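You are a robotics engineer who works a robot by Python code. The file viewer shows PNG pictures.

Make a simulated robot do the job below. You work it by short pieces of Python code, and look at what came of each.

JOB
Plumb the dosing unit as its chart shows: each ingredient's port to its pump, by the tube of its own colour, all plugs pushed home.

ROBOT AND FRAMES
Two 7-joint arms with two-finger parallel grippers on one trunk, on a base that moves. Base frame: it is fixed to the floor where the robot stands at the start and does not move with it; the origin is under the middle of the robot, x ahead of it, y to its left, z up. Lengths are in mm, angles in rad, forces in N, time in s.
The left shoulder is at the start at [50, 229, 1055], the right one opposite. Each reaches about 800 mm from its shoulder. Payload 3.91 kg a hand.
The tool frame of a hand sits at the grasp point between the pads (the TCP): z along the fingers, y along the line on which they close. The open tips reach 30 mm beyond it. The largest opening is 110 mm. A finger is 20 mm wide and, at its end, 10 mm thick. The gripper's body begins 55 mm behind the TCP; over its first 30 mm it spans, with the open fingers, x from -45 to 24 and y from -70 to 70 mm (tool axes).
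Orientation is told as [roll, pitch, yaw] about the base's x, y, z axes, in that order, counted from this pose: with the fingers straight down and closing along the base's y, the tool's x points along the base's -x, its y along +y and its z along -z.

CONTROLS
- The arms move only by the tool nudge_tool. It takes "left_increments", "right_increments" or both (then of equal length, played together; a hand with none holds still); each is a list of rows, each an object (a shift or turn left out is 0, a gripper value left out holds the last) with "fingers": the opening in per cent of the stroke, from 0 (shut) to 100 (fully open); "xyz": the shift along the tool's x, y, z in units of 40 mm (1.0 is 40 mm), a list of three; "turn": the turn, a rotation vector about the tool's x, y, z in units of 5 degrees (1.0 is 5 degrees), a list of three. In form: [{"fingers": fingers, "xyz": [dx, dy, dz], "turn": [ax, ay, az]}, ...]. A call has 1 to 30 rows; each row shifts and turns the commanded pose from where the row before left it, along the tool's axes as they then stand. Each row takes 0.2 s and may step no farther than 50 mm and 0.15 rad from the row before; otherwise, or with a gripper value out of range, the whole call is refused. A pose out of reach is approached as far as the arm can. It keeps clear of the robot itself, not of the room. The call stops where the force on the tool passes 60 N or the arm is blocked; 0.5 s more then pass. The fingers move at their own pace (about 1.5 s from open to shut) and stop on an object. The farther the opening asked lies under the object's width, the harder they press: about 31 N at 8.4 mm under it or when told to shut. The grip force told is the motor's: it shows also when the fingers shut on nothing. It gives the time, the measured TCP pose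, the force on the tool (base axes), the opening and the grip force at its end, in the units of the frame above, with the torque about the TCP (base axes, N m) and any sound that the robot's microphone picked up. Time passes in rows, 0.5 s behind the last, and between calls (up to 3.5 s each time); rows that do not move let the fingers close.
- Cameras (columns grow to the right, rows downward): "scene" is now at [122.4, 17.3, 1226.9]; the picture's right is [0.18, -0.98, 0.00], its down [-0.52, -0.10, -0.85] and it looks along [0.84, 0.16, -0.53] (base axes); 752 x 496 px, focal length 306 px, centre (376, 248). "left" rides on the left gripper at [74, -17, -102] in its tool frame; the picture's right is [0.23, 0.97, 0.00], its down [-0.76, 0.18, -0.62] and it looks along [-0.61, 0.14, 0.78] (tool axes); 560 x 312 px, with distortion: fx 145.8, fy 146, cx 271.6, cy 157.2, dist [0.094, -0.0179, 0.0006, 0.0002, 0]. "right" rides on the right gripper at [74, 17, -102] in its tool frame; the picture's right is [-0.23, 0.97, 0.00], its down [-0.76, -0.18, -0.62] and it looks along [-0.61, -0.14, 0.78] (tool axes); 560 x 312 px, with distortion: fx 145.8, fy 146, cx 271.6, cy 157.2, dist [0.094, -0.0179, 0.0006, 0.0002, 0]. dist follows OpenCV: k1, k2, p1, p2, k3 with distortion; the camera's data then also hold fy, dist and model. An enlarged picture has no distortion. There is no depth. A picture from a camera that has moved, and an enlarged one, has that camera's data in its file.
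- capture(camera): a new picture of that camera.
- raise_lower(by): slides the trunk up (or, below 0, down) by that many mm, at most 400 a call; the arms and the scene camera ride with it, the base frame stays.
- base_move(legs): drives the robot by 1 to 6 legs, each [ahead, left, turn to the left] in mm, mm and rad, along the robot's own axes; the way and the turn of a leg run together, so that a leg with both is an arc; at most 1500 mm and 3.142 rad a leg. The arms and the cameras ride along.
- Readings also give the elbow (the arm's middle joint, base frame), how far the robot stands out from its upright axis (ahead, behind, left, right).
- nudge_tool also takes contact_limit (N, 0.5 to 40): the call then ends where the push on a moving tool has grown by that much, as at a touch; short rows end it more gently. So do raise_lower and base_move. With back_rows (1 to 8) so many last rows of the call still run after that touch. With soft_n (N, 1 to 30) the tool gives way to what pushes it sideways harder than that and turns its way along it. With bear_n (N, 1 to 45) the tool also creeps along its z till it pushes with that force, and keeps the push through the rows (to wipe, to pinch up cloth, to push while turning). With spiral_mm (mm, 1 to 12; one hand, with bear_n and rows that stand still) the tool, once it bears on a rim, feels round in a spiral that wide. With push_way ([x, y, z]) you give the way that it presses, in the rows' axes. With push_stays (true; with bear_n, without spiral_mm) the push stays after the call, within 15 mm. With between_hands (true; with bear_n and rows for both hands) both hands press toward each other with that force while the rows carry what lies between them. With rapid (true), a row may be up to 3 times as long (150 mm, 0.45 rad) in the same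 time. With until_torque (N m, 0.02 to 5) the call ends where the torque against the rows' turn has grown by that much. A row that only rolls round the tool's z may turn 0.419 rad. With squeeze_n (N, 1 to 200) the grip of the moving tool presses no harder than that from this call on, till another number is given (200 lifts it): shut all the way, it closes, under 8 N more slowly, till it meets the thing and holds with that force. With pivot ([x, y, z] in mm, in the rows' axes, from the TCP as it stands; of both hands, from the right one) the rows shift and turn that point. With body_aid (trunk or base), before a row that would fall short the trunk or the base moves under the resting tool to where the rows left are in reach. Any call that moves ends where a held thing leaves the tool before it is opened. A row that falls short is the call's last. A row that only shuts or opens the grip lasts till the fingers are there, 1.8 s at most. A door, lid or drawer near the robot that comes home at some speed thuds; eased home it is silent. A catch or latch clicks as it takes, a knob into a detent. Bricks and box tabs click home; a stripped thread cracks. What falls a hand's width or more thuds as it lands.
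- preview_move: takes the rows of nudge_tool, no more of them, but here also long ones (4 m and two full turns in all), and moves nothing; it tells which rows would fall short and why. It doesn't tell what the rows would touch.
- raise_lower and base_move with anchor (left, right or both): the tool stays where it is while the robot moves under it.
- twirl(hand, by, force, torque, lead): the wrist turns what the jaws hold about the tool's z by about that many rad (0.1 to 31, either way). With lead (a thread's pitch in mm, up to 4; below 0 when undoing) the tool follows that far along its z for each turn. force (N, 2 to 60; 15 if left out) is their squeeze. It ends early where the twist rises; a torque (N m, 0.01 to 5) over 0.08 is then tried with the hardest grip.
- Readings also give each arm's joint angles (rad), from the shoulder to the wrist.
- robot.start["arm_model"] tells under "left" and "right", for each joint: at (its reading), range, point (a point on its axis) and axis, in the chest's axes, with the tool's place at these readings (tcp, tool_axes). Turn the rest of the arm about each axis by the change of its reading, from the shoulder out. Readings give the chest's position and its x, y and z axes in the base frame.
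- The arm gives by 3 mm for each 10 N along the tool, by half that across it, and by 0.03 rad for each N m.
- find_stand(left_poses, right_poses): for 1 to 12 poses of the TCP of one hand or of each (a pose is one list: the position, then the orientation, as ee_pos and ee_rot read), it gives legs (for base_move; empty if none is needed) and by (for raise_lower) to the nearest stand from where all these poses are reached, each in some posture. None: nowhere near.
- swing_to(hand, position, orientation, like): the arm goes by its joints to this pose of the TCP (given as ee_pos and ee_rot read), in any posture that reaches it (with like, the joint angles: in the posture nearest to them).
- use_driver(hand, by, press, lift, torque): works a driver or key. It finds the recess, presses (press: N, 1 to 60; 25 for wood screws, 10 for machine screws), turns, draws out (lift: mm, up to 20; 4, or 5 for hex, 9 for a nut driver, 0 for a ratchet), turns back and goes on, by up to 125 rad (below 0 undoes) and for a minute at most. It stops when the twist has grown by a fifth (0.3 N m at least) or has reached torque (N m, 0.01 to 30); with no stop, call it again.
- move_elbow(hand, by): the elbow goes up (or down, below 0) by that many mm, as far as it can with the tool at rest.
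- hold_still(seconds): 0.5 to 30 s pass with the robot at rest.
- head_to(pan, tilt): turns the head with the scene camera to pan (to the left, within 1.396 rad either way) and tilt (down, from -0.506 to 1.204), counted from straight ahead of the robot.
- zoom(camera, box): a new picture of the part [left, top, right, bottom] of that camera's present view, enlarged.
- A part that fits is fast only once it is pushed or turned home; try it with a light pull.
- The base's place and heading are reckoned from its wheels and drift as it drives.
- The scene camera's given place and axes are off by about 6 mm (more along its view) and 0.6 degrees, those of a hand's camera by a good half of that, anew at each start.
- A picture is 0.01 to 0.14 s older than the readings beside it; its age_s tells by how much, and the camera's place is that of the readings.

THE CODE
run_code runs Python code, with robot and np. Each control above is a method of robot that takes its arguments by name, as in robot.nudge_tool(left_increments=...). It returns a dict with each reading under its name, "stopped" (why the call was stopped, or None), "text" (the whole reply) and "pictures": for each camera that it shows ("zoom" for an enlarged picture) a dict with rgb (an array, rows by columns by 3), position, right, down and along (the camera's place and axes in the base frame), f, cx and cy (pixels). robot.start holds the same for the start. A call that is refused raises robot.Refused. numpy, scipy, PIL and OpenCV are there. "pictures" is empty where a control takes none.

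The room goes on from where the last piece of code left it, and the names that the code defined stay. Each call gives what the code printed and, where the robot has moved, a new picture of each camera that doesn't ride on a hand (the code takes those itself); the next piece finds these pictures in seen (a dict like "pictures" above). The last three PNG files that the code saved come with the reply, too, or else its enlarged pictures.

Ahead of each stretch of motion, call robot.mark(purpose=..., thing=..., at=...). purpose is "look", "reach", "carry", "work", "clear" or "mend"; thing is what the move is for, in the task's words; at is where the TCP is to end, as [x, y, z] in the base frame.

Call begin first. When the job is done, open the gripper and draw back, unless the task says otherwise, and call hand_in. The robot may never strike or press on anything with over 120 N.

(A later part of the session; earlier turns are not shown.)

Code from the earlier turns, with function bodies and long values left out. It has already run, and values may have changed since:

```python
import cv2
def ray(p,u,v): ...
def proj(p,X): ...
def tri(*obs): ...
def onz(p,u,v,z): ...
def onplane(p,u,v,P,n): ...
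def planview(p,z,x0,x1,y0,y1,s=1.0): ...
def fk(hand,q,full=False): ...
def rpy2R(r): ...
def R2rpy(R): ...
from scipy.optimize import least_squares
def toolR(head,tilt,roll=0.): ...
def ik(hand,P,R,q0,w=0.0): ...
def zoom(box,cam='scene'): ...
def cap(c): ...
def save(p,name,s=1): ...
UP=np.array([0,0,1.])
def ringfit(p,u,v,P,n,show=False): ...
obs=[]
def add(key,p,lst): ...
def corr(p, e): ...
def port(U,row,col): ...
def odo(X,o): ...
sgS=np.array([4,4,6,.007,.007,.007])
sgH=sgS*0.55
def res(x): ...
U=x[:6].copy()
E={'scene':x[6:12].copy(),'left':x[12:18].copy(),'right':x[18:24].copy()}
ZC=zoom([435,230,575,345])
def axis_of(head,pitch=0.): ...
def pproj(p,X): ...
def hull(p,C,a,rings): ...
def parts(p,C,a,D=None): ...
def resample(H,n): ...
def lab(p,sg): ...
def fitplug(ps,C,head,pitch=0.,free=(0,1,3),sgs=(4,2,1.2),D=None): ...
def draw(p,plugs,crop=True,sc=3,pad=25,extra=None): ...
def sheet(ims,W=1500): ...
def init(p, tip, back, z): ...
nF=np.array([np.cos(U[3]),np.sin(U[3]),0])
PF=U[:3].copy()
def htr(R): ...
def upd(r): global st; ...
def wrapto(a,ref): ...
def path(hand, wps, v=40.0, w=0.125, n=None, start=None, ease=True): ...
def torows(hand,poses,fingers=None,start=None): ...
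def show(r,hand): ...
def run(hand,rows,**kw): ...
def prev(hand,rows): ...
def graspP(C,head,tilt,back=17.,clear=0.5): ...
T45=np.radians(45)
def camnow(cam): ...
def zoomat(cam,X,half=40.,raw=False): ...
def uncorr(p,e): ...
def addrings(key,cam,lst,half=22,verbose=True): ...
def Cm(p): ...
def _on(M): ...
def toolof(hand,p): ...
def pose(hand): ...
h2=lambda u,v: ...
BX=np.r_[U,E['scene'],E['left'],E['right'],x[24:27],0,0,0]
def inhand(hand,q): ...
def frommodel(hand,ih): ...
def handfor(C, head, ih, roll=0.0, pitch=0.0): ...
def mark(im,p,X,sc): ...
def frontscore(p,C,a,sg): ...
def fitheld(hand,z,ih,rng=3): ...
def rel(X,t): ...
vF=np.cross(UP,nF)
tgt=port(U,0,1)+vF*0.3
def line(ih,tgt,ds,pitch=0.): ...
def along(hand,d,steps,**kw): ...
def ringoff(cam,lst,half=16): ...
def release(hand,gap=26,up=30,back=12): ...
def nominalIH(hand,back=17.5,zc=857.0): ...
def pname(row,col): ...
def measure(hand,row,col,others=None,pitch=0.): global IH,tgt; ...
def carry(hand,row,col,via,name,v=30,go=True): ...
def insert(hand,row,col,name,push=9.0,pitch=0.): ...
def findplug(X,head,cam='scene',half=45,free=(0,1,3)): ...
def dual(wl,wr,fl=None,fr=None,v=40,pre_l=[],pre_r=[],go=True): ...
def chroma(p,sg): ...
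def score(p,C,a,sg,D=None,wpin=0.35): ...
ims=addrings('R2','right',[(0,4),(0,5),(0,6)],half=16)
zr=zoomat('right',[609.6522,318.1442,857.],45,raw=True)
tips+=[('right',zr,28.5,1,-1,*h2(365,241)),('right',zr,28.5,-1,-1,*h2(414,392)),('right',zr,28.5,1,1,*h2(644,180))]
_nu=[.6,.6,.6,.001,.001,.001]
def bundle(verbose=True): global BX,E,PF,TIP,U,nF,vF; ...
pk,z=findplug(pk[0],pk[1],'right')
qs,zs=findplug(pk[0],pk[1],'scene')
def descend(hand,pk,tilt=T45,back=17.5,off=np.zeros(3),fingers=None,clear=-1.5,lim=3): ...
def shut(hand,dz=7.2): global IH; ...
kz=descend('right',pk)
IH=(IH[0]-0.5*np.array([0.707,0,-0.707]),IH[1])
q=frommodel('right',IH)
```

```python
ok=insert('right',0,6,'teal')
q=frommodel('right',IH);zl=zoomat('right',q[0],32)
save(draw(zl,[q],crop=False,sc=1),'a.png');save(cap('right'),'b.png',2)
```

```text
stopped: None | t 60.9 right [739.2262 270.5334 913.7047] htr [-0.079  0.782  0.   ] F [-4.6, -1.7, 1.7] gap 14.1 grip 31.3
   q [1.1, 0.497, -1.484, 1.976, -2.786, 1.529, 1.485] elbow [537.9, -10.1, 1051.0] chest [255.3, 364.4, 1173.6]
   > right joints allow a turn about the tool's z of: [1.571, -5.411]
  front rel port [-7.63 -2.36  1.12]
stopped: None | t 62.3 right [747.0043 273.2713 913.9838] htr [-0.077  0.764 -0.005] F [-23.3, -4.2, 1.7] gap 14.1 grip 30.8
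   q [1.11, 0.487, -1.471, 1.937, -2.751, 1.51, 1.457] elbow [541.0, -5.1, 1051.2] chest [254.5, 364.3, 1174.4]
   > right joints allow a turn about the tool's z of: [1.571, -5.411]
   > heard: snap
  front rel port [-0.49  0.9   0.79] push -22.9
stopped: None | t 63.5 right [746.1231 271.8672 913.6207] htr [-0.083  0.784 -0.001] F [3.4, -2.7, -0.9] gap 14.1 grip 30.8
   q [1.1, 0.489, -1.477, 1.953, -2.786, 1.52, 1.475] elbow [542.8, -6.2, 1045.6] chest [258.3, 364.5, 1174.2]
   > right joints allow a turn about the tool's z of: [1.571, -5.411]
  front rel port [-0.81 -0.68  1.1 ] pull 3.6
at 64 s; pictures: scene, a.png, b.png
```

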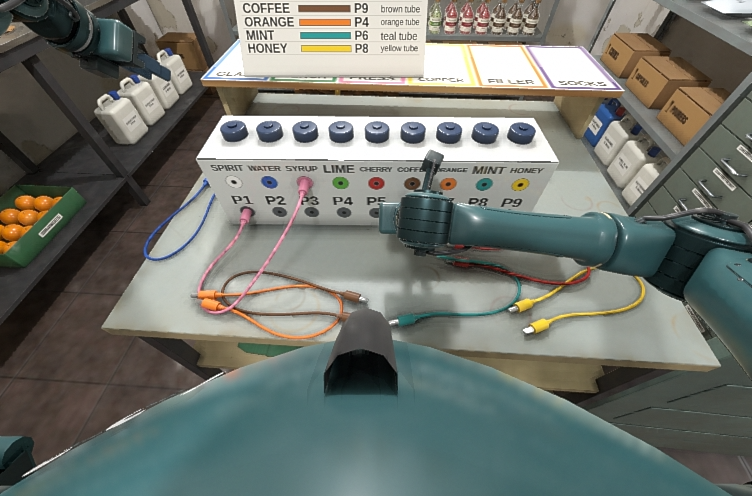

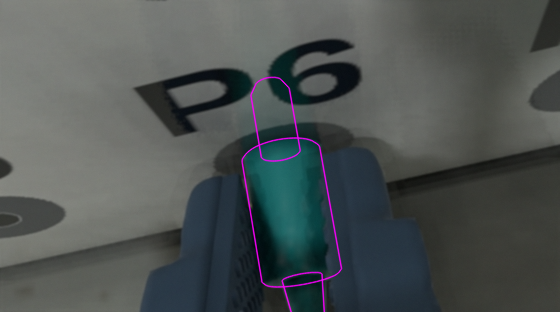

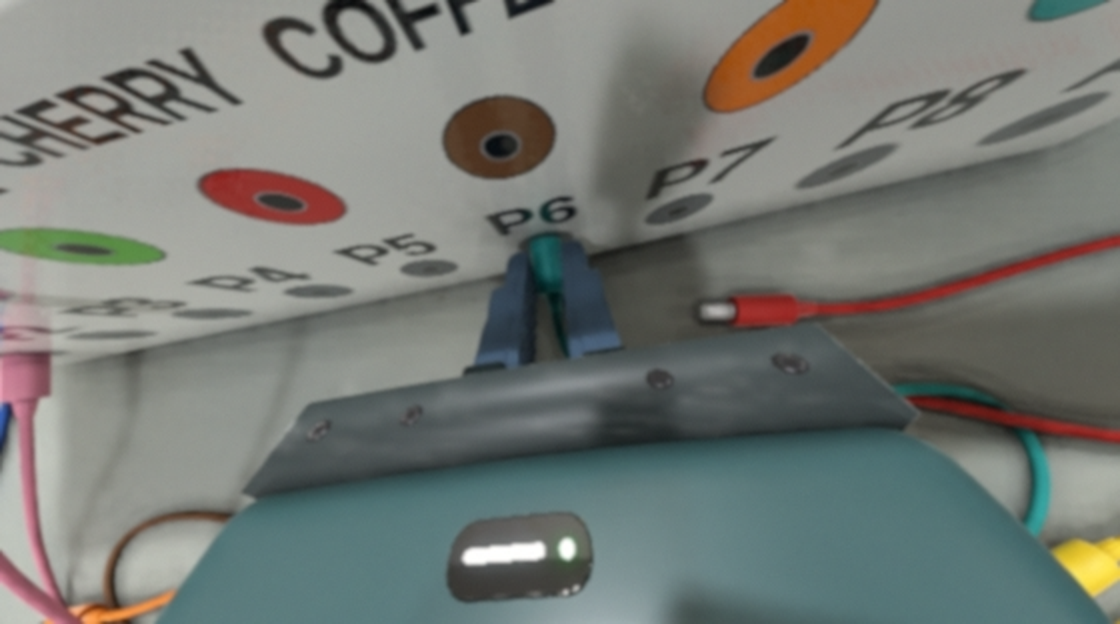

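```python
rows0,w0=release('right',up=35,back=15)
r=run('right',rows0)
pk=(np.array([686.5,193,857.]),1.33,0)
G=graspP(pk[0],pk[1],T45)
robot.mark(purpose='reach',thing='red tube, first plug',at=[float(t) for t in G])
rows=torows('right',path('right',[w0,(np.array([695,215,955.]),(0.65,T45)),(G+[0,0,55],(pk[1],T45))],v=30));prev('right',rows)
r=run('right',rows)
z=zoomat('right',[690,190,857],70);zs=zoom([370,205,600,345])
save(z,'a.png',2);save(zs,'b.png')
```

```text
stopped: None | t 64.5 right [746.2354 271.9469 913.7035] htr [-0.083  0.784 -0.002] F [-0.6, 0.4, 0.1] gap 28.1 grip 0.1
   q [1.1, 0.489, -1.477, 1.951, -2.784, 1.52, 1.473] elbow [542.8, -6.2, 1045.6] chest [257.9, 364.8, 1174.2]
   > right joints allow a turn about the tool's z of: [1.571, -5.411]
15 rows: every row is in reach
stopped: None | t 67.9 right [678.6636 162.9972 934.5564] htr [ 1.341  0.79  -0.   ] F [-0.3, 0.1, 0.0] gap 28.1 grip 0.0
   q [1.232, 1.154, -1.508, 1.918, -1.175, 0.796, -0.916] elbow [417.3, -148.0, 1128.7] chest [256.0, 364.8, 1174.9]
   > right joints allow a turn about the tool's z of: [4.363, -2.094]
at 68 s; pictures: scene, a.png, b.png
```

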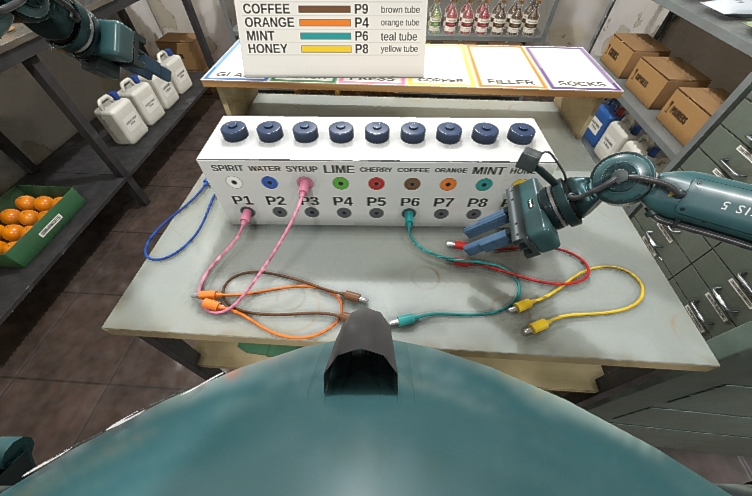

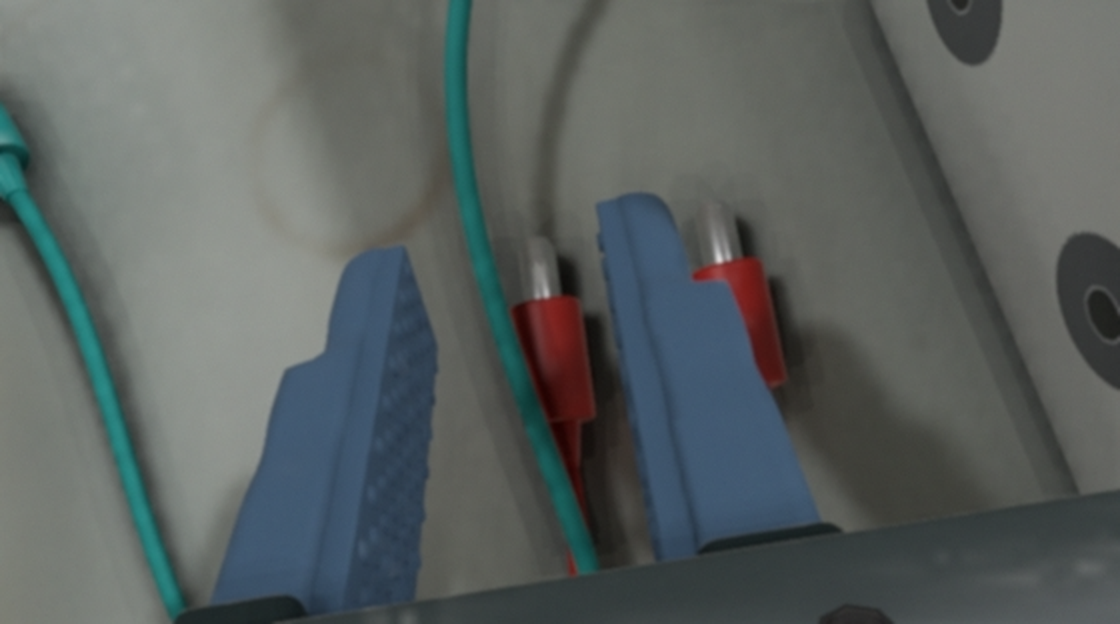

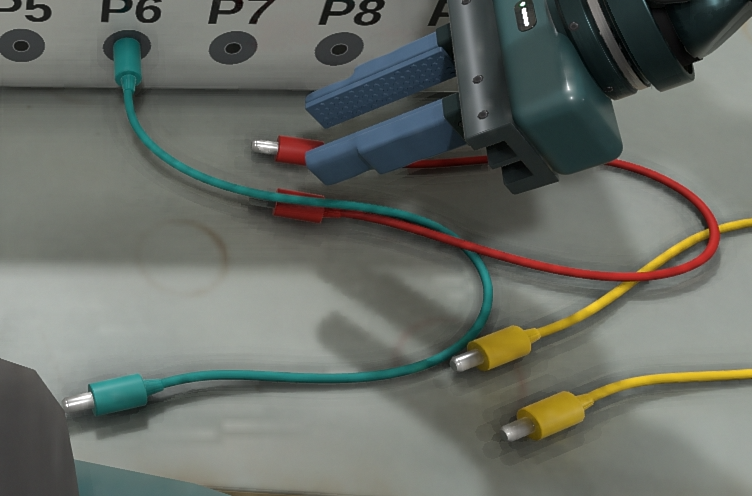

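```python
P,R=pose('right');zs=zoomat('scene',P+R@[0,0,-70],110)
im=cv2.resize(zs['rgb'],None,fx=2,fy=2,interpolation=cv2.INTER_CUBIC)
def wire(im,p,P,R,lo,hi,col,sc=2):
    c=[np.array([x,y,z]) for x in (lo[0],hi[0]) for y in (lo[1],hi[1]) for z in (lo[2],hi[2])]
    for i in range(8):
        for j in range(i):
            if bin(i^j).count('1')==1:
                a,b=[tuple(int(t) for t in (proj(p,P+R@c[k])+.5)*sc) for k in (i,j)];cv2.line(im,a,b,col,1,cv2.LINE_AA)
wire(im,zs,P,R,[-45,-70,-85],[24,70,-55],(255,0,255))
wire(im,zs,P,R,[55,0,-125],[100,40,-85],(0,255,0))
save(im,'a.png')
pf=fitplug([corr(ZC,E['scene'])],np.array([725,184,857.]),1.35);print(pf,rel(pf[0],port(U,0,7)))
```

```text
(array([724.4639, 183.0548, 857.    ]), np.float64(1.333733048838343), np.float64(0.0)) [-49.15 -26.81 -34.26]
at 68 s; pictures: a.png
```

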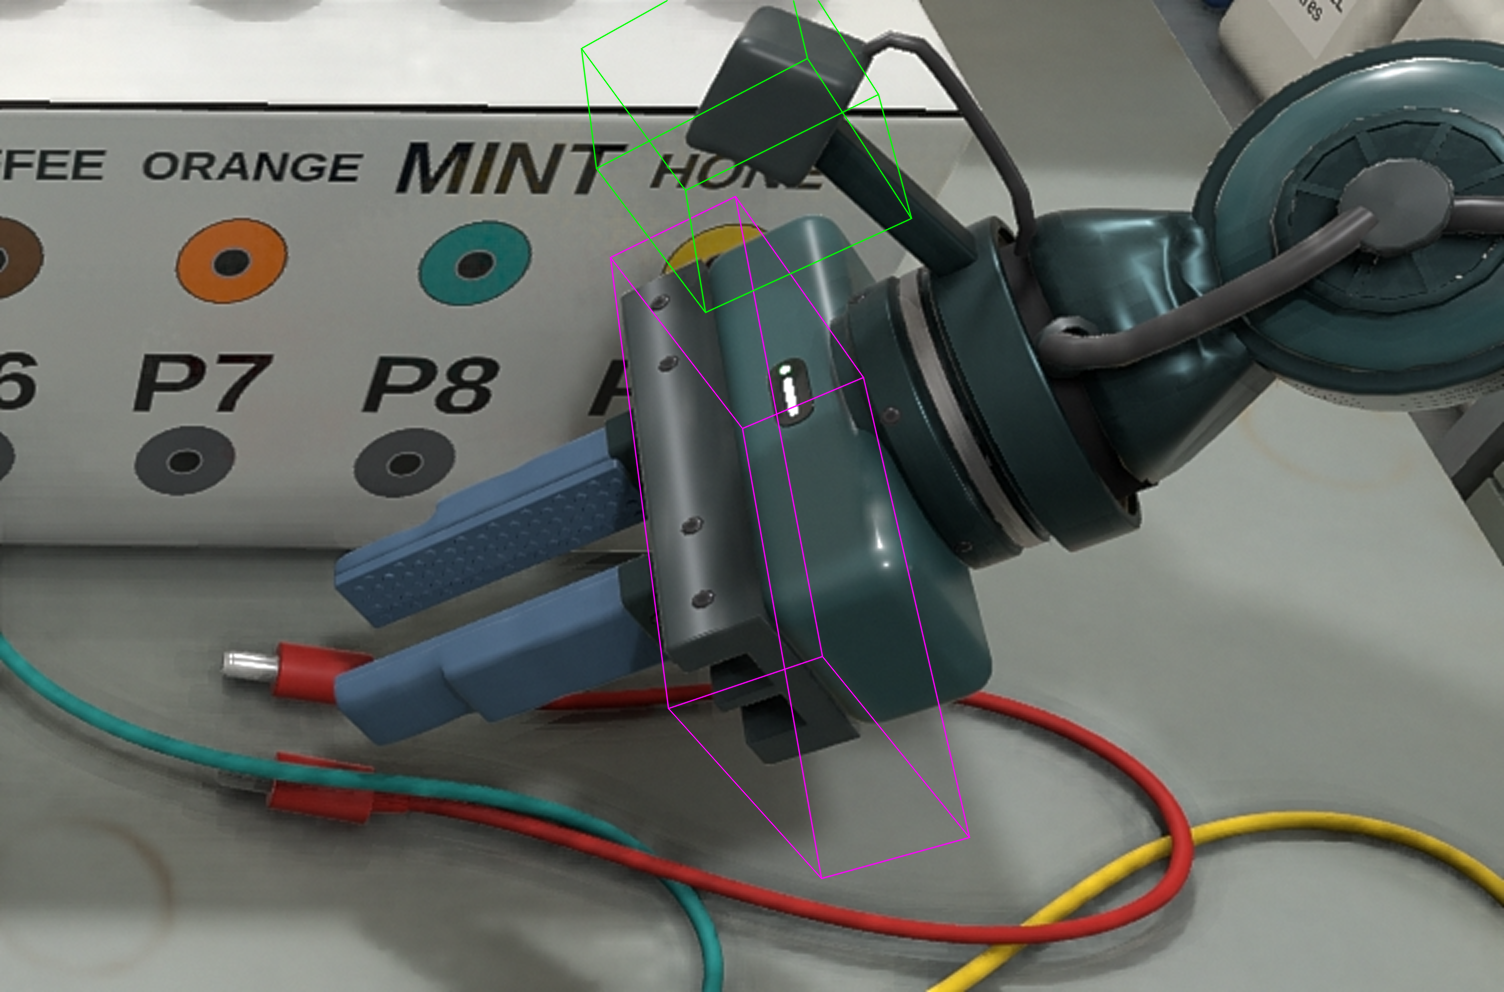

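```python
zz=zoomat('right',pf[0],40);qq=fitplug([zz],*pf,sgs=(4,2,1.3),free=(0,1));print(qq)
hd=1.17
C=(pf[0]+qq[0])/2-axis_of(pf[1])*13+axis_of(hd)*13   # front of the plug once the fingers have squared it
yv=toolR(hd,T45)[:,1];print(yv)
G=graspP(C,hd,T45,back=17.5,clear=-2)-yv*1.5
robot.mark(purpose='reach',thing='red tube, first plug',at=[float(t) for t in G])
ps=path('right',[(G+[-4,0,38],(hd,T45)),(G+[0,0,20],(hd,T45))],v=10,ease=False)
r=run('right',torows('right',ps),contact_limit=3)
zz=zoomat('right',pf[0],40);qq=fitplug([zz],*qq,sgs=(4,2,1.3));print(qq)
P,R=pose('right');print('housing corner rel face',rel(P+R@[24,58,-55],port(U,0,7)),'plug mid in tool',R.T@(qq[0]-axis_of(qq[1])*13-P))
save(sheet([draw(zz,[qq],crop=False,sc=1),zoomat('scene',P+R@[0,0,-30],80)['rgb']]),'a.png')
```

```text
(array([723.817 , 183.2062, 857.    ]), np.float64(1.333733048838343), np.float64(0.0))
[ 0.9208 -0.3902  0.    ]
stopped: None | t 70.6 right [712.3694 154.3616 896.8336] htr [1.169 0.783 0.001] F [0.1, -0.1, 0.4] gap 28.1 grip 0.1
   q [1.176, 1.094, -1.538, 1.815, -1.276, 0.658, -0.799] elbow [430.6, -141.3, 1111.4] chest [256.1, 364.8, 1174.9]
   > right joints allow a turn about the tool's z of: [4.538, -2.269]
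(array([722.7792, 184.583 , 857.    ]), np.float64(1.3333806255068976), np.float64(0.0))
housing corner rel face [-11.22 -95.69  61.42] plug mid in tool [-14.5823  -0.0602  41.6821]
at 71 s; pictures: scene, a.png
```

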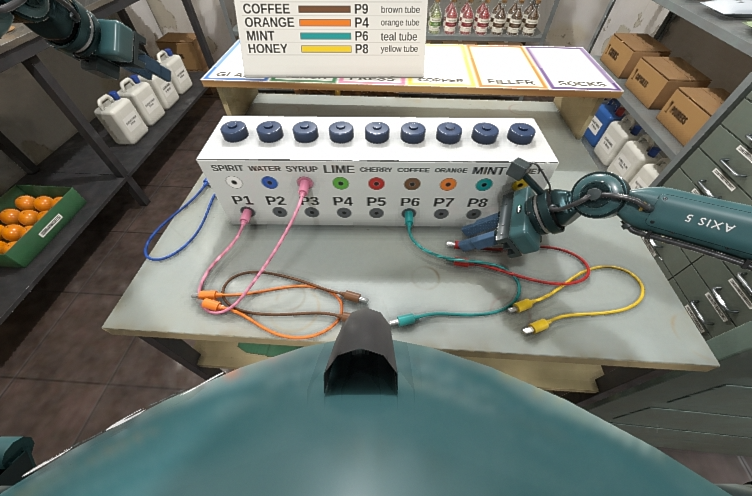

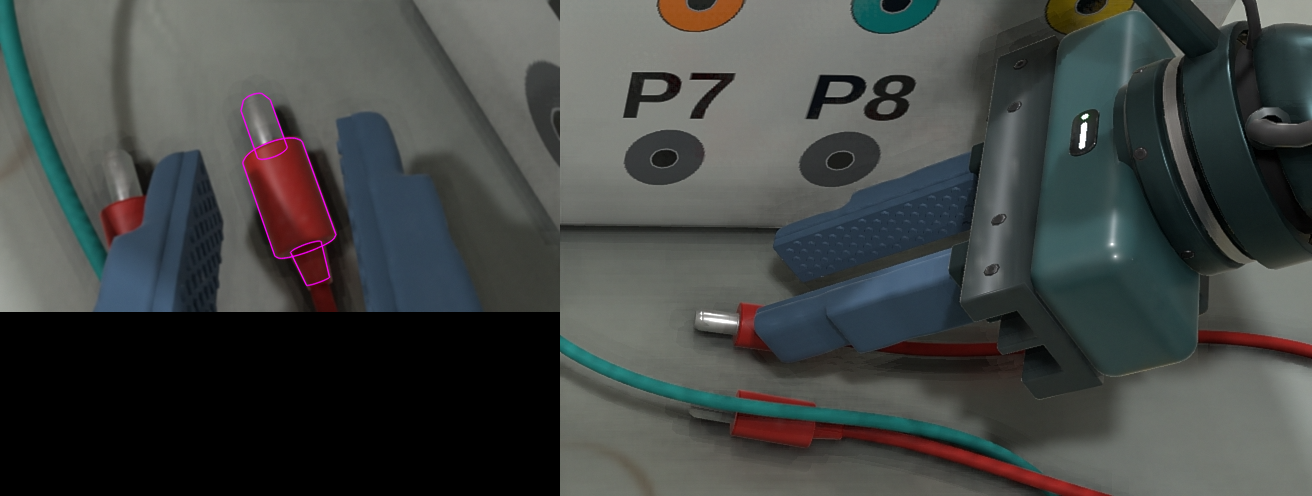

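```python
def descend(hand,pk,tilt=T45,back=17.5,off=np.zeros(3),fingers=None,clear=-2.5,lim=3):
    a=(pk[1],tilt);G=graspP(pk[0],pk[1],tilt,back=back,clear=clear)+off
    h0=pose(hand)[0][2]-G[2]
    ps=path(hand,([(G+[0,0,22],a)] if h0>30 else [])+[(G+[0,0,6],a)],v=12 if h0>30 else 8,ease=False)
    ps+=path(hand,[(G,a)],v=1.5,start=ps[-1],ease=False)
    r=run(hand,torows(hand,ps,fingers),contact_limit=lim)
    P,R=pose(hand);K=P+R@[-10,0,30];print('  corner',K.round(1),'plug front rel corner (along, side)',((pk[0]-K)@axis_of(htr(R)[0])).round(1),((pk[0]-K)@R[:,1]).round(1))
    return K[2]
C=qq[0]-axis_of(qq[1])*13+axis_of(hd)*13
kz=descend('right',(C,hd,0))
if kz<852: q=shut('right')
```

```text
stopped: stopped in row 6 (right hand): the force on the tool changed by as much as was asked; the commanded pose now lies on the row's line, as far along as the tool got | t 72.7 right [713.5808 153.8597 878.5523] htr [1.167 0.783 0.002] F [-0.3, -0.5, 0.8] gap 28.1 grip 0.0
   q [1.138, 1.075, -1.543, 1.784, -1.276, 0.628, -0.833] elbow [432.9, -136.9, 1104.6] chest [256.1, 364.8, 1174.9]
   > right joints allow a turn about the tool's z of: [4.712, -2.094]
  corner [719.1 166.8 850.2] plug front rel corner (along, side) 18.0 -1.5
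stopped: None | t 73.2 right [713.5918 153.9408 878.6478] htr [1.167 0.783 0.002] F [-0.3, -0.5, -0.2] gap 15.1 grip 31.0
   q [1.138, 1.075, -1.543, 1.784, -1.276, 0.628, -0.833] elbow [432.9, -136.9, 1104.6] chest [256.1, 364.8, 1174.9]
   > right joints allow a turn about the tool's z of: [4.712, -2.094]
  shift [1.42 0.01] (array([ 8.487 ,  0.0002, 38.2468]), array([ 0.7086, -0.    ,  0.7056]))
at 73 s; pictures: scene, a.png
```

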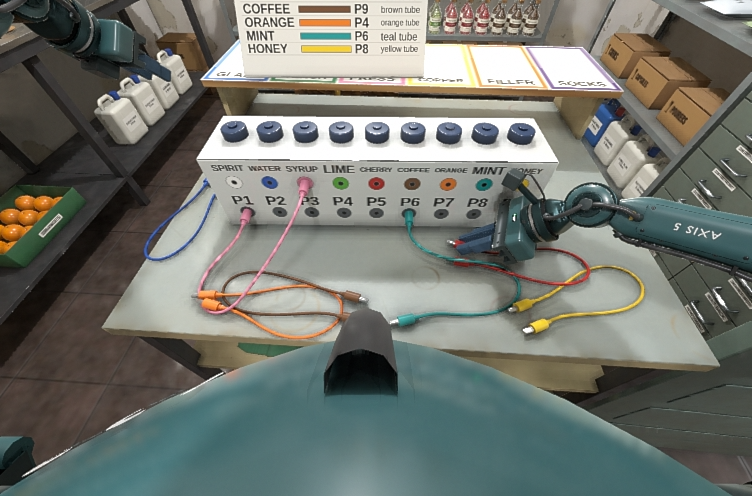

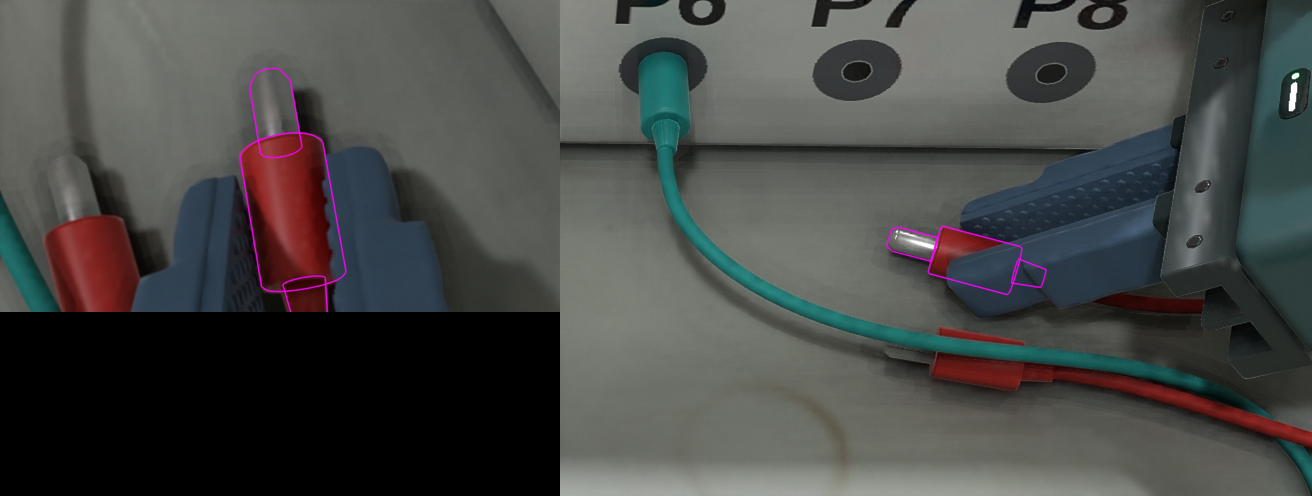

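```python
q=frommodel('right',IH)
wps=[handfor(q[0]+[-8,0,35],hd,IH),handfor(np.array([695,150,1060.]),1.1,IH,pitch=0.15),handfor(np.array([690,130,1270.]),1.0,IH,pitch=0.5)]
rows=torows('right',path('right',wps,v=30));p=prev('right',rows)
robot.mark(purpose='carry',thing='red tube plug to pump P2',at=[float(k) for k in handfor(port(U,0,2),U[3],IH)[0]])
if 'every row' in p['text']: r=run('right',rows)
zs=zoom([370,170,640,345]);save(zs,'b.png')
```

```text
16 rows: every row is in reach
stopped: None | t 76.9 right [ 668.1238   94.3624 1272.2083] htr [ 1.004  1.288 -0.001] F [0.2, -0.5, -0.8] gap 15.1 grip 31.1
   q [1.557, 1.457, -1.045, 1.979, -0.737, 0.885, -0.567] elbow [330.1, -176.5, 1187.0] chest [255.9, 364.4, 1178.2]
   > right joints allow a turn about the tool's z of: [3.491, -2.443]
at 77 s; pictures: scene, b.png
```

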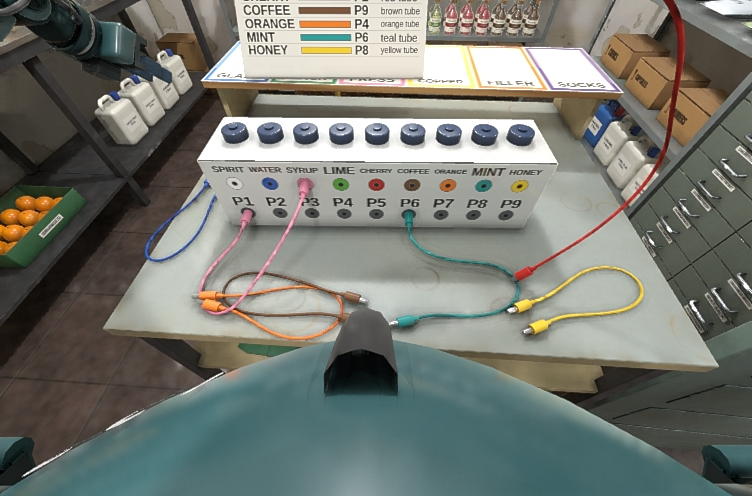

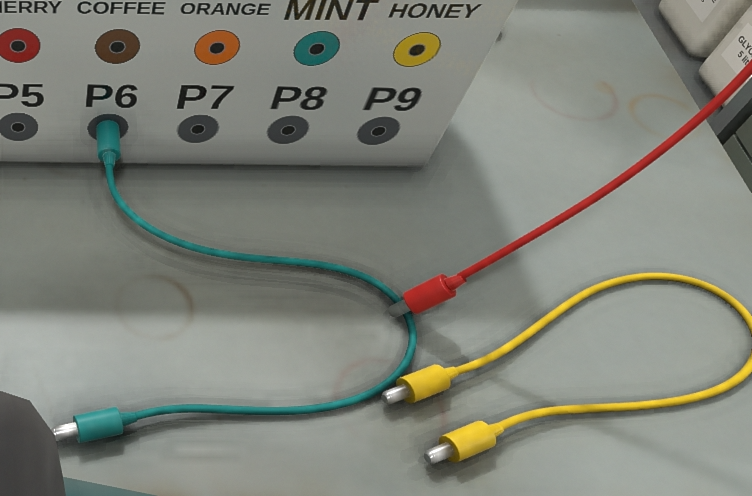

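```python
wps=[handfor(np.array([700,128,1310.]),0.95,IH,pitch=0.5),handfor(np.array([728,118,1322.]),0.85,IH,pitch=0.5)]
rows=torows('right',path('right',wps,v=12));p=prev('right',rows)
if 'every row' in p['text']: r=run('right',rows)
zs=zoom([420,170,620,310]);save(zs,'b.png');cs=corr(zs,E['scene'])
save(cap('right'),'c.png',2)
```

```text
8 rows: every row is in reach
stopped: None | t 79.4 right [ 700.52     91.7473 1323.8544] htr [0.847 1.284 0.002] F [0.2, -0.1, -0.3] gap 15.1 grip 31.4
   q [1.693, 1.312, -1.023, 1.876, -1.014, 0.935, -0.243] elbow [375.2, -165.5, 1198.7] chest [256.1, 364.4, 1178.1]
   > right joints allow a turn about the tool's z of: [3.316, -2.793]
at 80 s; pictures: scene, b.png, c.png
```

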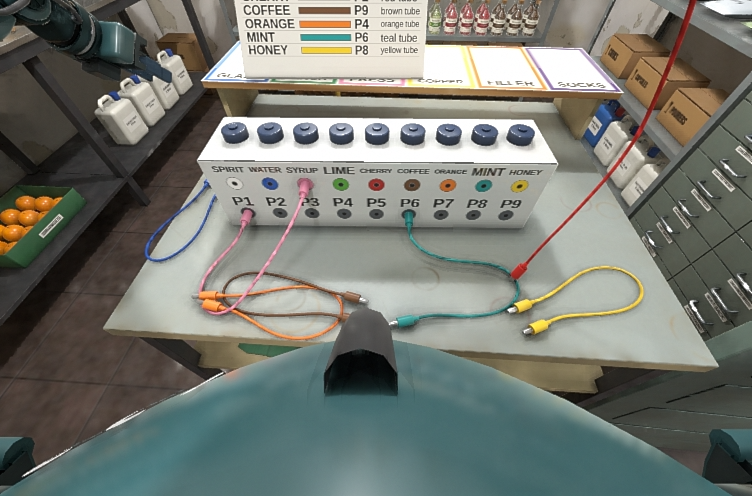

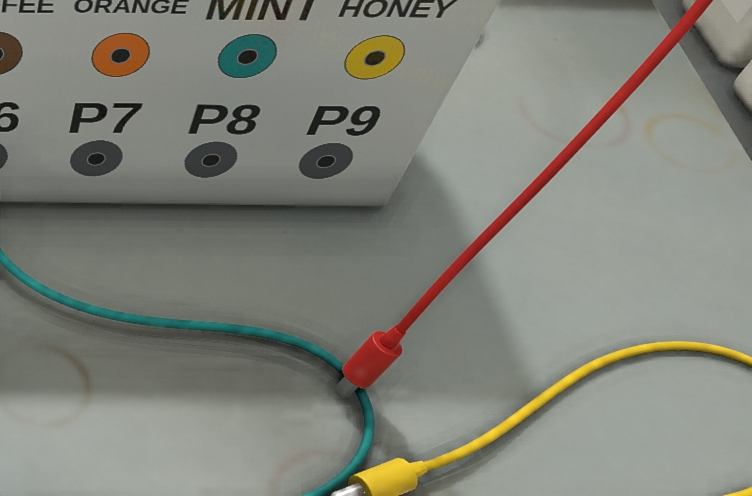

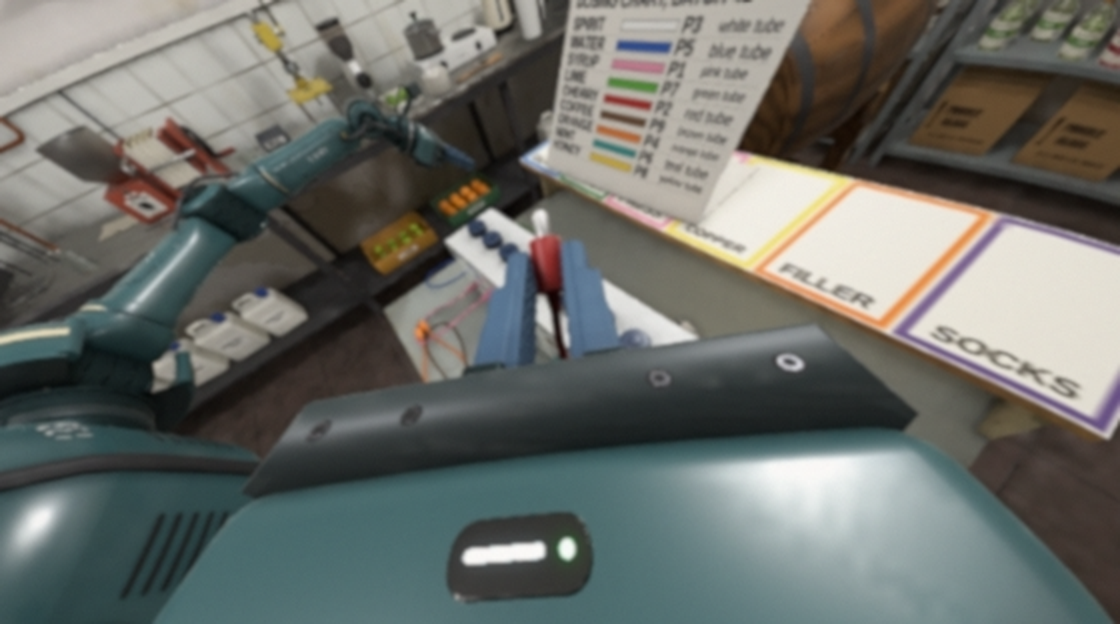

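```python
for z_ in (851,870,900,930): print(z_,onz(cs,342,390,z_))
z6=zoomat('scene',onz(cs,375,355,880),40)
zl=zoomat('left',onz(cs,375,355,880),120)
ims=[]
for z_ in (870,900,930):
    C=onz(cs,361,372,z_);q_=fitplug([z6],C,1.5,-1.3,free=(0,1,2,3,4));print(q_,axis_of(q_[1],q_[2]),score(z6,q_[0],axis_of(q_[1],q_[2]),1.2));ims.append(draw(z6,[q_],sc=2,pad=60))
save(sheet(ims+[zl['rgb']]),'a.png')
```

```text
851 [644.158   97.7591 851.    ]
870 [632.729  108.2185 870.    ]
900 [614.6831 124.7333 900.    ]
930 [596.6373 141.2482 930.    ]
(array([642.5337,  96.4076, 867.9242]), np.float64(1.6527496981581162), np.float64(-1.3861613955117114)) [-0.015  0.183 -0.983] 649.1039
(array([649.569 ,  90.2782, 854.3187]), np.float64(2.0315500035592984), np.float64(-1.1374245040893454)) [-0.1867  0.3761 -0.9076] 685.10547
(array([648.9786,  90.795 , 855.5686]), np.float64(2.0056872067773246), np.float64(-1.1723289970687856)) [-0.1635  0.3519 -0.9217] 686.1241
at 80 s; pictures: a.png
```

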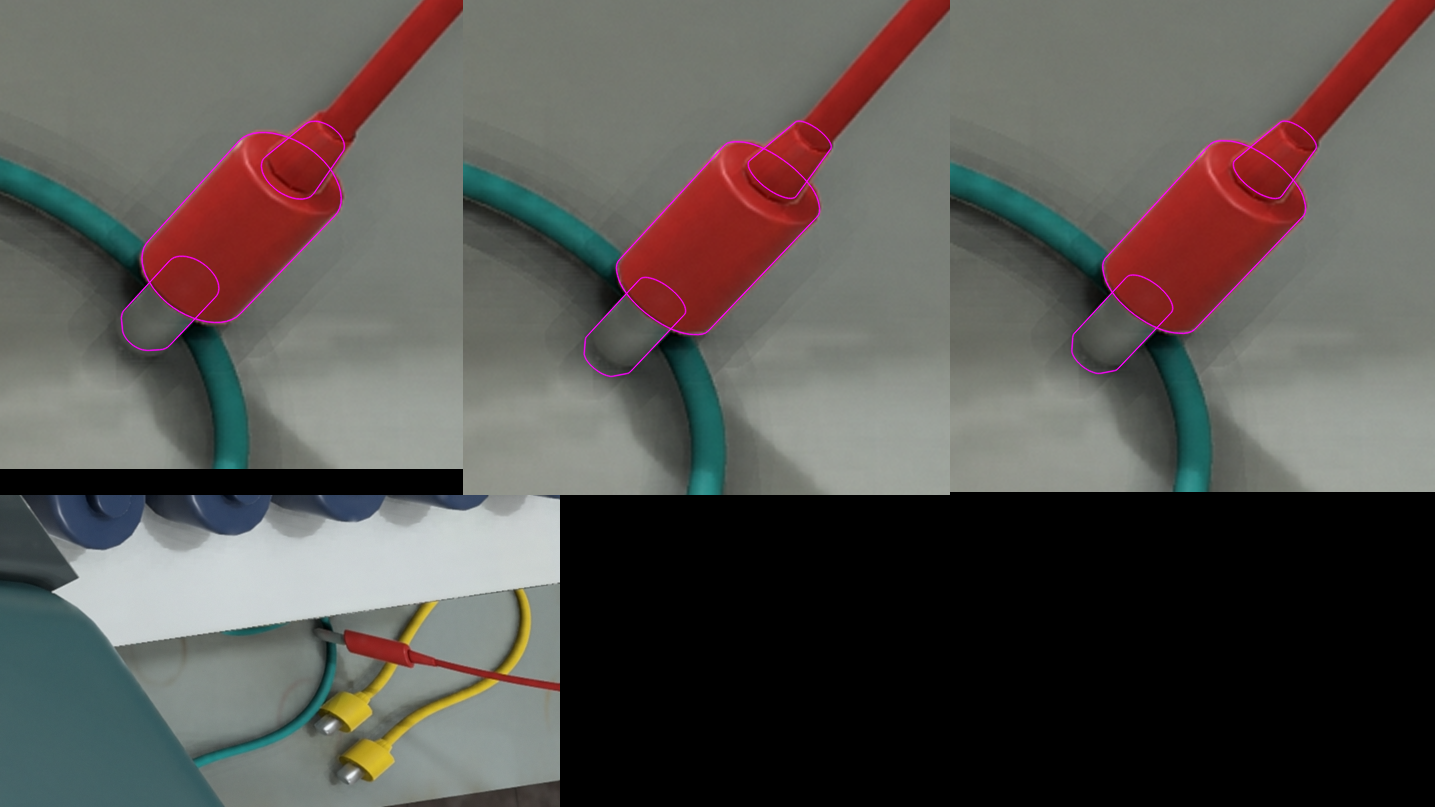

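```python
def Tw(T,h,pitch): return handfor(np.array(T,float)+axis_of(h)*80,h,IH,pitch=pitch)
t=port(U,0,2)
wps=[Tw([678,50,1352],0.85,0.5),Tw([680,42,1354],0.85,0.5)]
rows=torows('right',path('right',wps,v=9));r=run('right',rows)
z6=zoomat('scene',[672,55,885],70);save(z6,'b.png')
cs=z6
wps=[Tw([680,55,1335],0.83,0.5),Tw([680,110,1318],0.75,0.48),Tw([680,205,1288],0.6,0.42),Tw([678,378,1180],0.25,0.25),Tw([675,475,1050],0.0,0.08),handfor(t-nF*45+[0,-3,45],U[3],IH),handfor(t-nF*38+[0,0,6],U[3],IH),handfor(t-nF*27,U[3],IH)]
rows2=torows('right',path('right',wps,v=32));p=prev('right',rows2)
```

```text
stopped: None | t 81.2 right [ 705.748    72.3652 1357.2159] htr [0.848 1.286 0.002] F [0.2, 0.3, 0.3] gap 15.1 grip 31.3
   q [1.85, 1.258, -1.094, 1.728, -0.967, 1.04, -0.272] elbow [382.7, -158.7, 1213.2] chest [256.4, 365.4, 1171.9]
   > right joints allow a turn about the tool's z of: [3.316, -2.793]
24 rows: every row is in reach
at 82 s; pictures: scene, b.png
```

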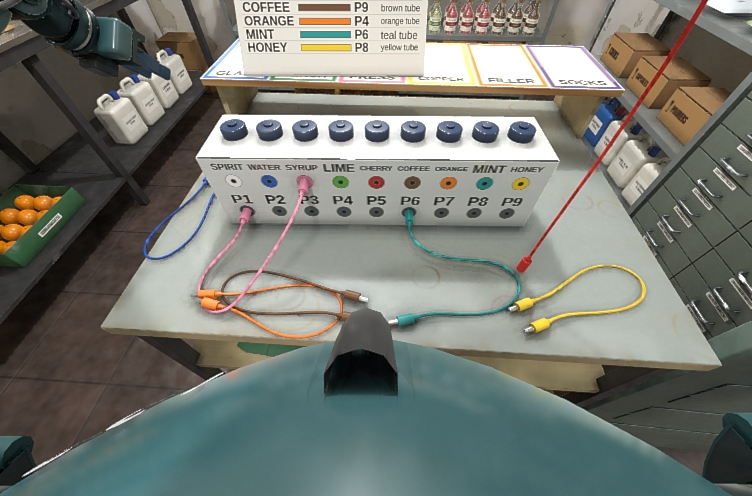

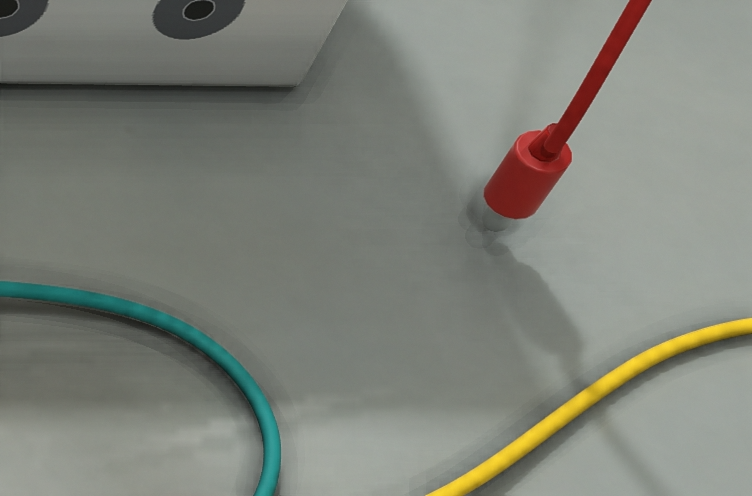

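```python
print(onz(z6,497,222,858))
wps=[Tw([680,72,1340],0.82,0.5),Tw([680,130,1324],0.75,0.48),Tw([680,220,1295],0.6,0.42),Tw([678,385,1185],0.25,0.25),Tw([675,478,1055],0.0,0.08),handfor(t-nF*45+[0,-3,45],U[3],IH),handfor(t-nF*38+[0,0,6],U[3],IH),handfor(t-nF*27,U[3],IH)]
rows2=torows('right',path('right',wps,v=30));p=prev('right',rows2)
if 'every row' in p['text']:
    r=run('right',rows2);measure('right',0,2)
```

```text
[699.5704  -5.7889 858.    ]
26 rows: every row is in reach
stopped: None | t 91.7 right [741.1945 523.2781 909.3514] htr [-0.066  0.786 -0.007] F [0.0, 1.0, 0.0] gap 15.1 grip 30.9
   q [1.459, -0.374, -1.915, 1.206, -2.365, 1.377, 1.82] elbow [578.0, 249.7, 1134.8] chest [256.0, 365.4, 1176.2]
   > right joints allow a turn about the tool's z of: [1.396, -4.887]
  ring (0, 2) [-0.   -0.3  -1.75]
  ring (1, 2) [ 0.   -0.22 -0.66]
  ring (0, 3) [ 0.   -1.14 -1.63]
in-hand shift [-0.04 -0.06] port shift [-1.05 -0.47  0.24] front rel port [-23.06  -1.23  -3.17] yaw,pitch 0.007 0.003
at 92 s; pictures: scene, a.png
```

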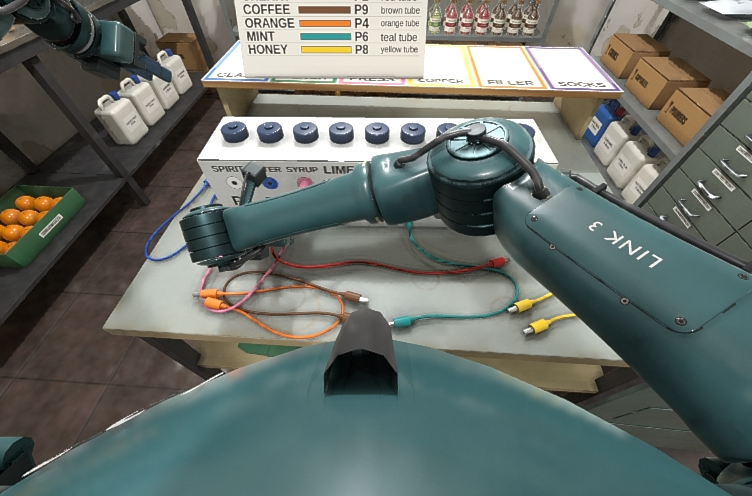

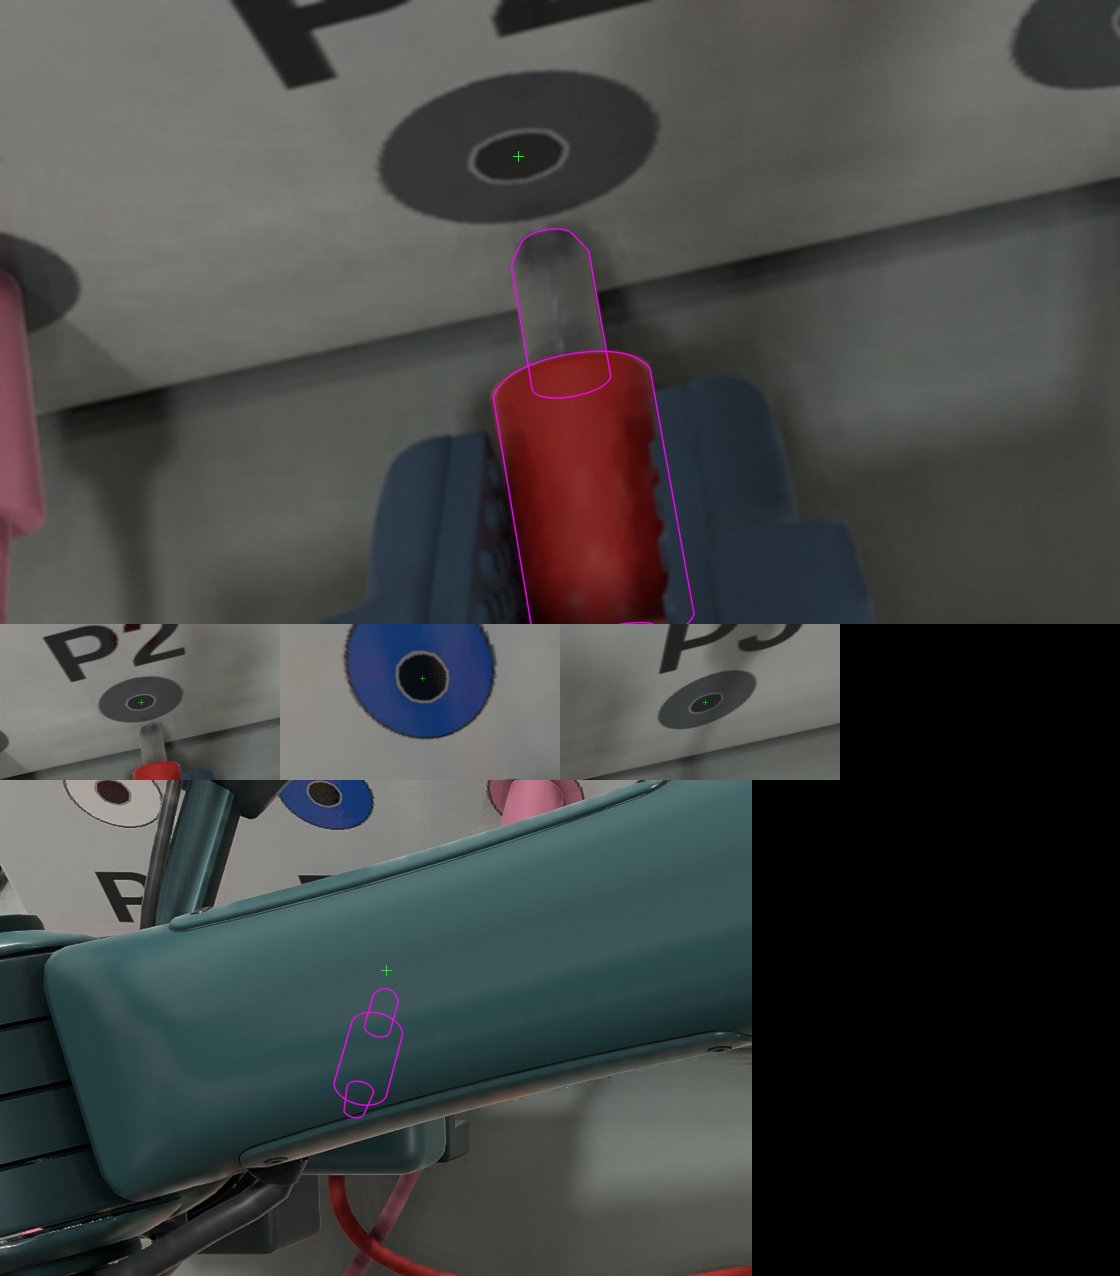

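```python
p=prev('right',torows('right',line(IH,tgt,[-19.5,-10,0,10])))
if 'every row' in p['text']: ok=insert('right',0,2,'red')
q=frommodel('right',IH);zl=zoomat('right',q[0],32)
save(sheet([draw(zl,[q],crop=False,sc=1),zoomat('scene',[675,110,857],50)['rgb']]),'a.png')
```

```text
4 rows: every row is in reach
stopped: None | t 93.3 right [754.4751 524.1514 913.0366] htr [-0.071  0.777  0.002] F [-5.1, 0.2, -1.3] gap 15.1 grip 30.9
   q [1.459, -0.374, -1.902, 1.154, -2.351, 1.344, 1.782] elbow [580.0, 251.8, 1138.5] chest [255.7, 365.5, 1176.2]
   > right joints allow a turn about the tool's z of: [1.396, -4.712]
  front rel port [-10.06   0.62   0.23]
stopped: None | t 94.6 right [764.6494 524.3596 912.2067] htr [-0.072  0.761 -0.001] F [-22.5, -5.1, -2.3] gap 15.1 grip 31.3
   q [1.454, -0.382, -1.894, 1.094, -2.33, 1.318, 1.733] elbow [579.6, 253.3, 1138.4] chest [253.8, 364.6, 1176.6]
   > right joints allow a turn about the tool's z of: [1.571, -4.712]
   > heard: snap
  front rel port [-0.28  1.48 -1.13] push -22.1
stopped: None | t 95.7 right [764.1488 522.7941 912.3226] htr [-0.071  0.778  0.005] F [3.6, 3.5, -4.0] gap 15.1 grip 31.1
   q [1.456, -0.372, -1.899, 1.126, -2.356, 1.325, 1.766] elbow [581.4, 251.1, 1137.2] chest [256.6, 365.9, 1177.1]
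   > right joints allow a turn about the tool's z of: [1.396, -4.712]
  front rel port [-0.29  0.04 -0.45] pull 3.3
at 96 s; pictures: scene, a.png
```

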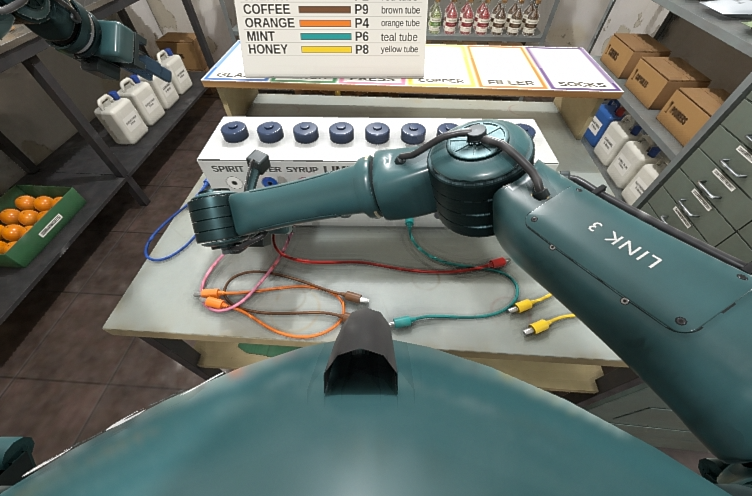

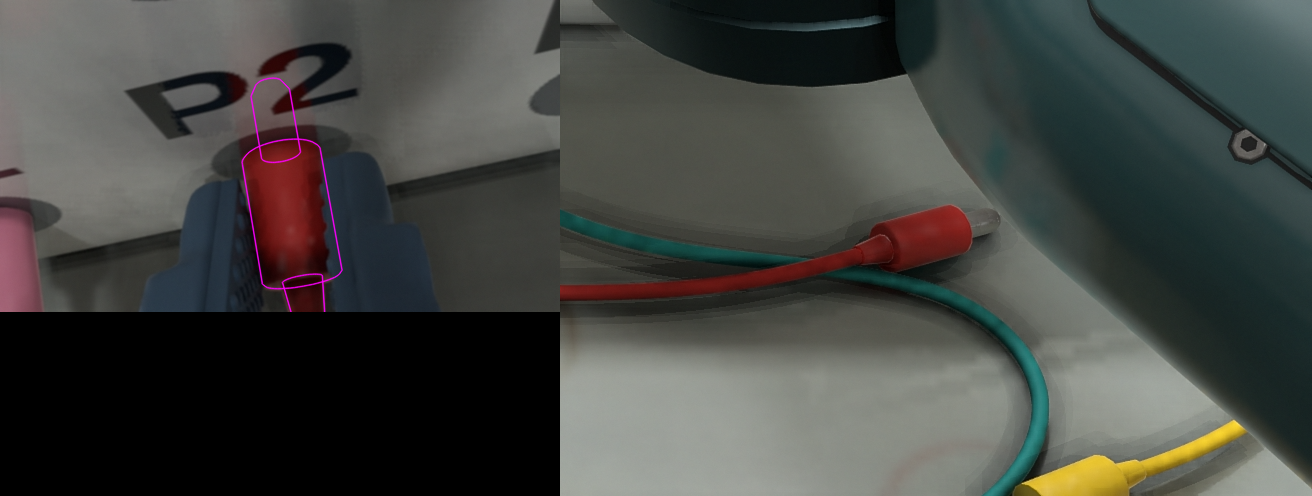

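```python
zs=zoomat('scene',[675,110,857],50)
C,h=init(zs,(997-560,219),(858-560,253),857);pk,z=findplug(C,h);print(pk,rel(pk[0],port(U,0,9)))
G=graspP(pk[0],pk[1],T45)
rows0,w0=release('right',up=45,back=12)
r=run('right',rows0)
robot.mark(purpose='reach',thing='red tube, second plug',at=[float(t) for t in G])
P,R=pose('right')
wr=[w0,(np.array([715,440,1060.]),(0.15,T45)),(np.array([650,160,1130.]),(0.7,0.65)),(np.array([600,-10,1130.]),(1.1,0.55))]
wl=[(np.array([900,720,1110.]),(-0.4,T45)),(np.array([740,560,1110.]),(-0.9,T45)),(np.array([685,280,1030.]),(pk[1],T45)),(G+[0,0,45],(pk[1],T45))]
n=26
pl,pr=path('left',wl,n=n),path('right',wr,n=n)
print([int(np.linalg.norm(a[0]-b[0])) for a,b in zip(pl,pr)])
Lr,Rr=torows('left',pl),torows('right',pr)
print(max(np.linalg.norm(x['xyz'])*40 for x in Lr),max(np.linalg.norm(x['xyz'])*40 for x in Rr))
p=robot.preview_move(left_increments=Lr,right_increments=Rr);print(p['text'])
save(draw(z,[pk],crop=False,sc=1),'a.png')
```

```text
(array([681.6654, 101.7522, 857.    ]), np.float64(-1.315070252679635), np.float64(0.0)) [-85.94  15.22 -34.26]
stopped: None | t 97.0 right [762.7949 522.058  912.1386] htr [-0.07   0.779  0.006] F [-0.1, 0.2, 0.6] gap 28.6 grip 0.0
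   q [1.456, -0.372, -1.899, 1.127, -2.354, 1.323, 1.766] elbow [581.4, 251.1, 1137.2] chest [256.2, 365.3, 1176.5]
   > right joints allow a turn about the tool's z of: [1.396, -4.712]
[334, 309, 283, 260, 242, 226, 214, 205, 197, 189, 182, 175, 170, 167, 166, 167, 169, 172, 177, 183, 193, 206, 222, 240, 254, 260]
32.361971262947264 27.173693022115803
every row is in reach
at 97 s; pictures: scene, a.png
```

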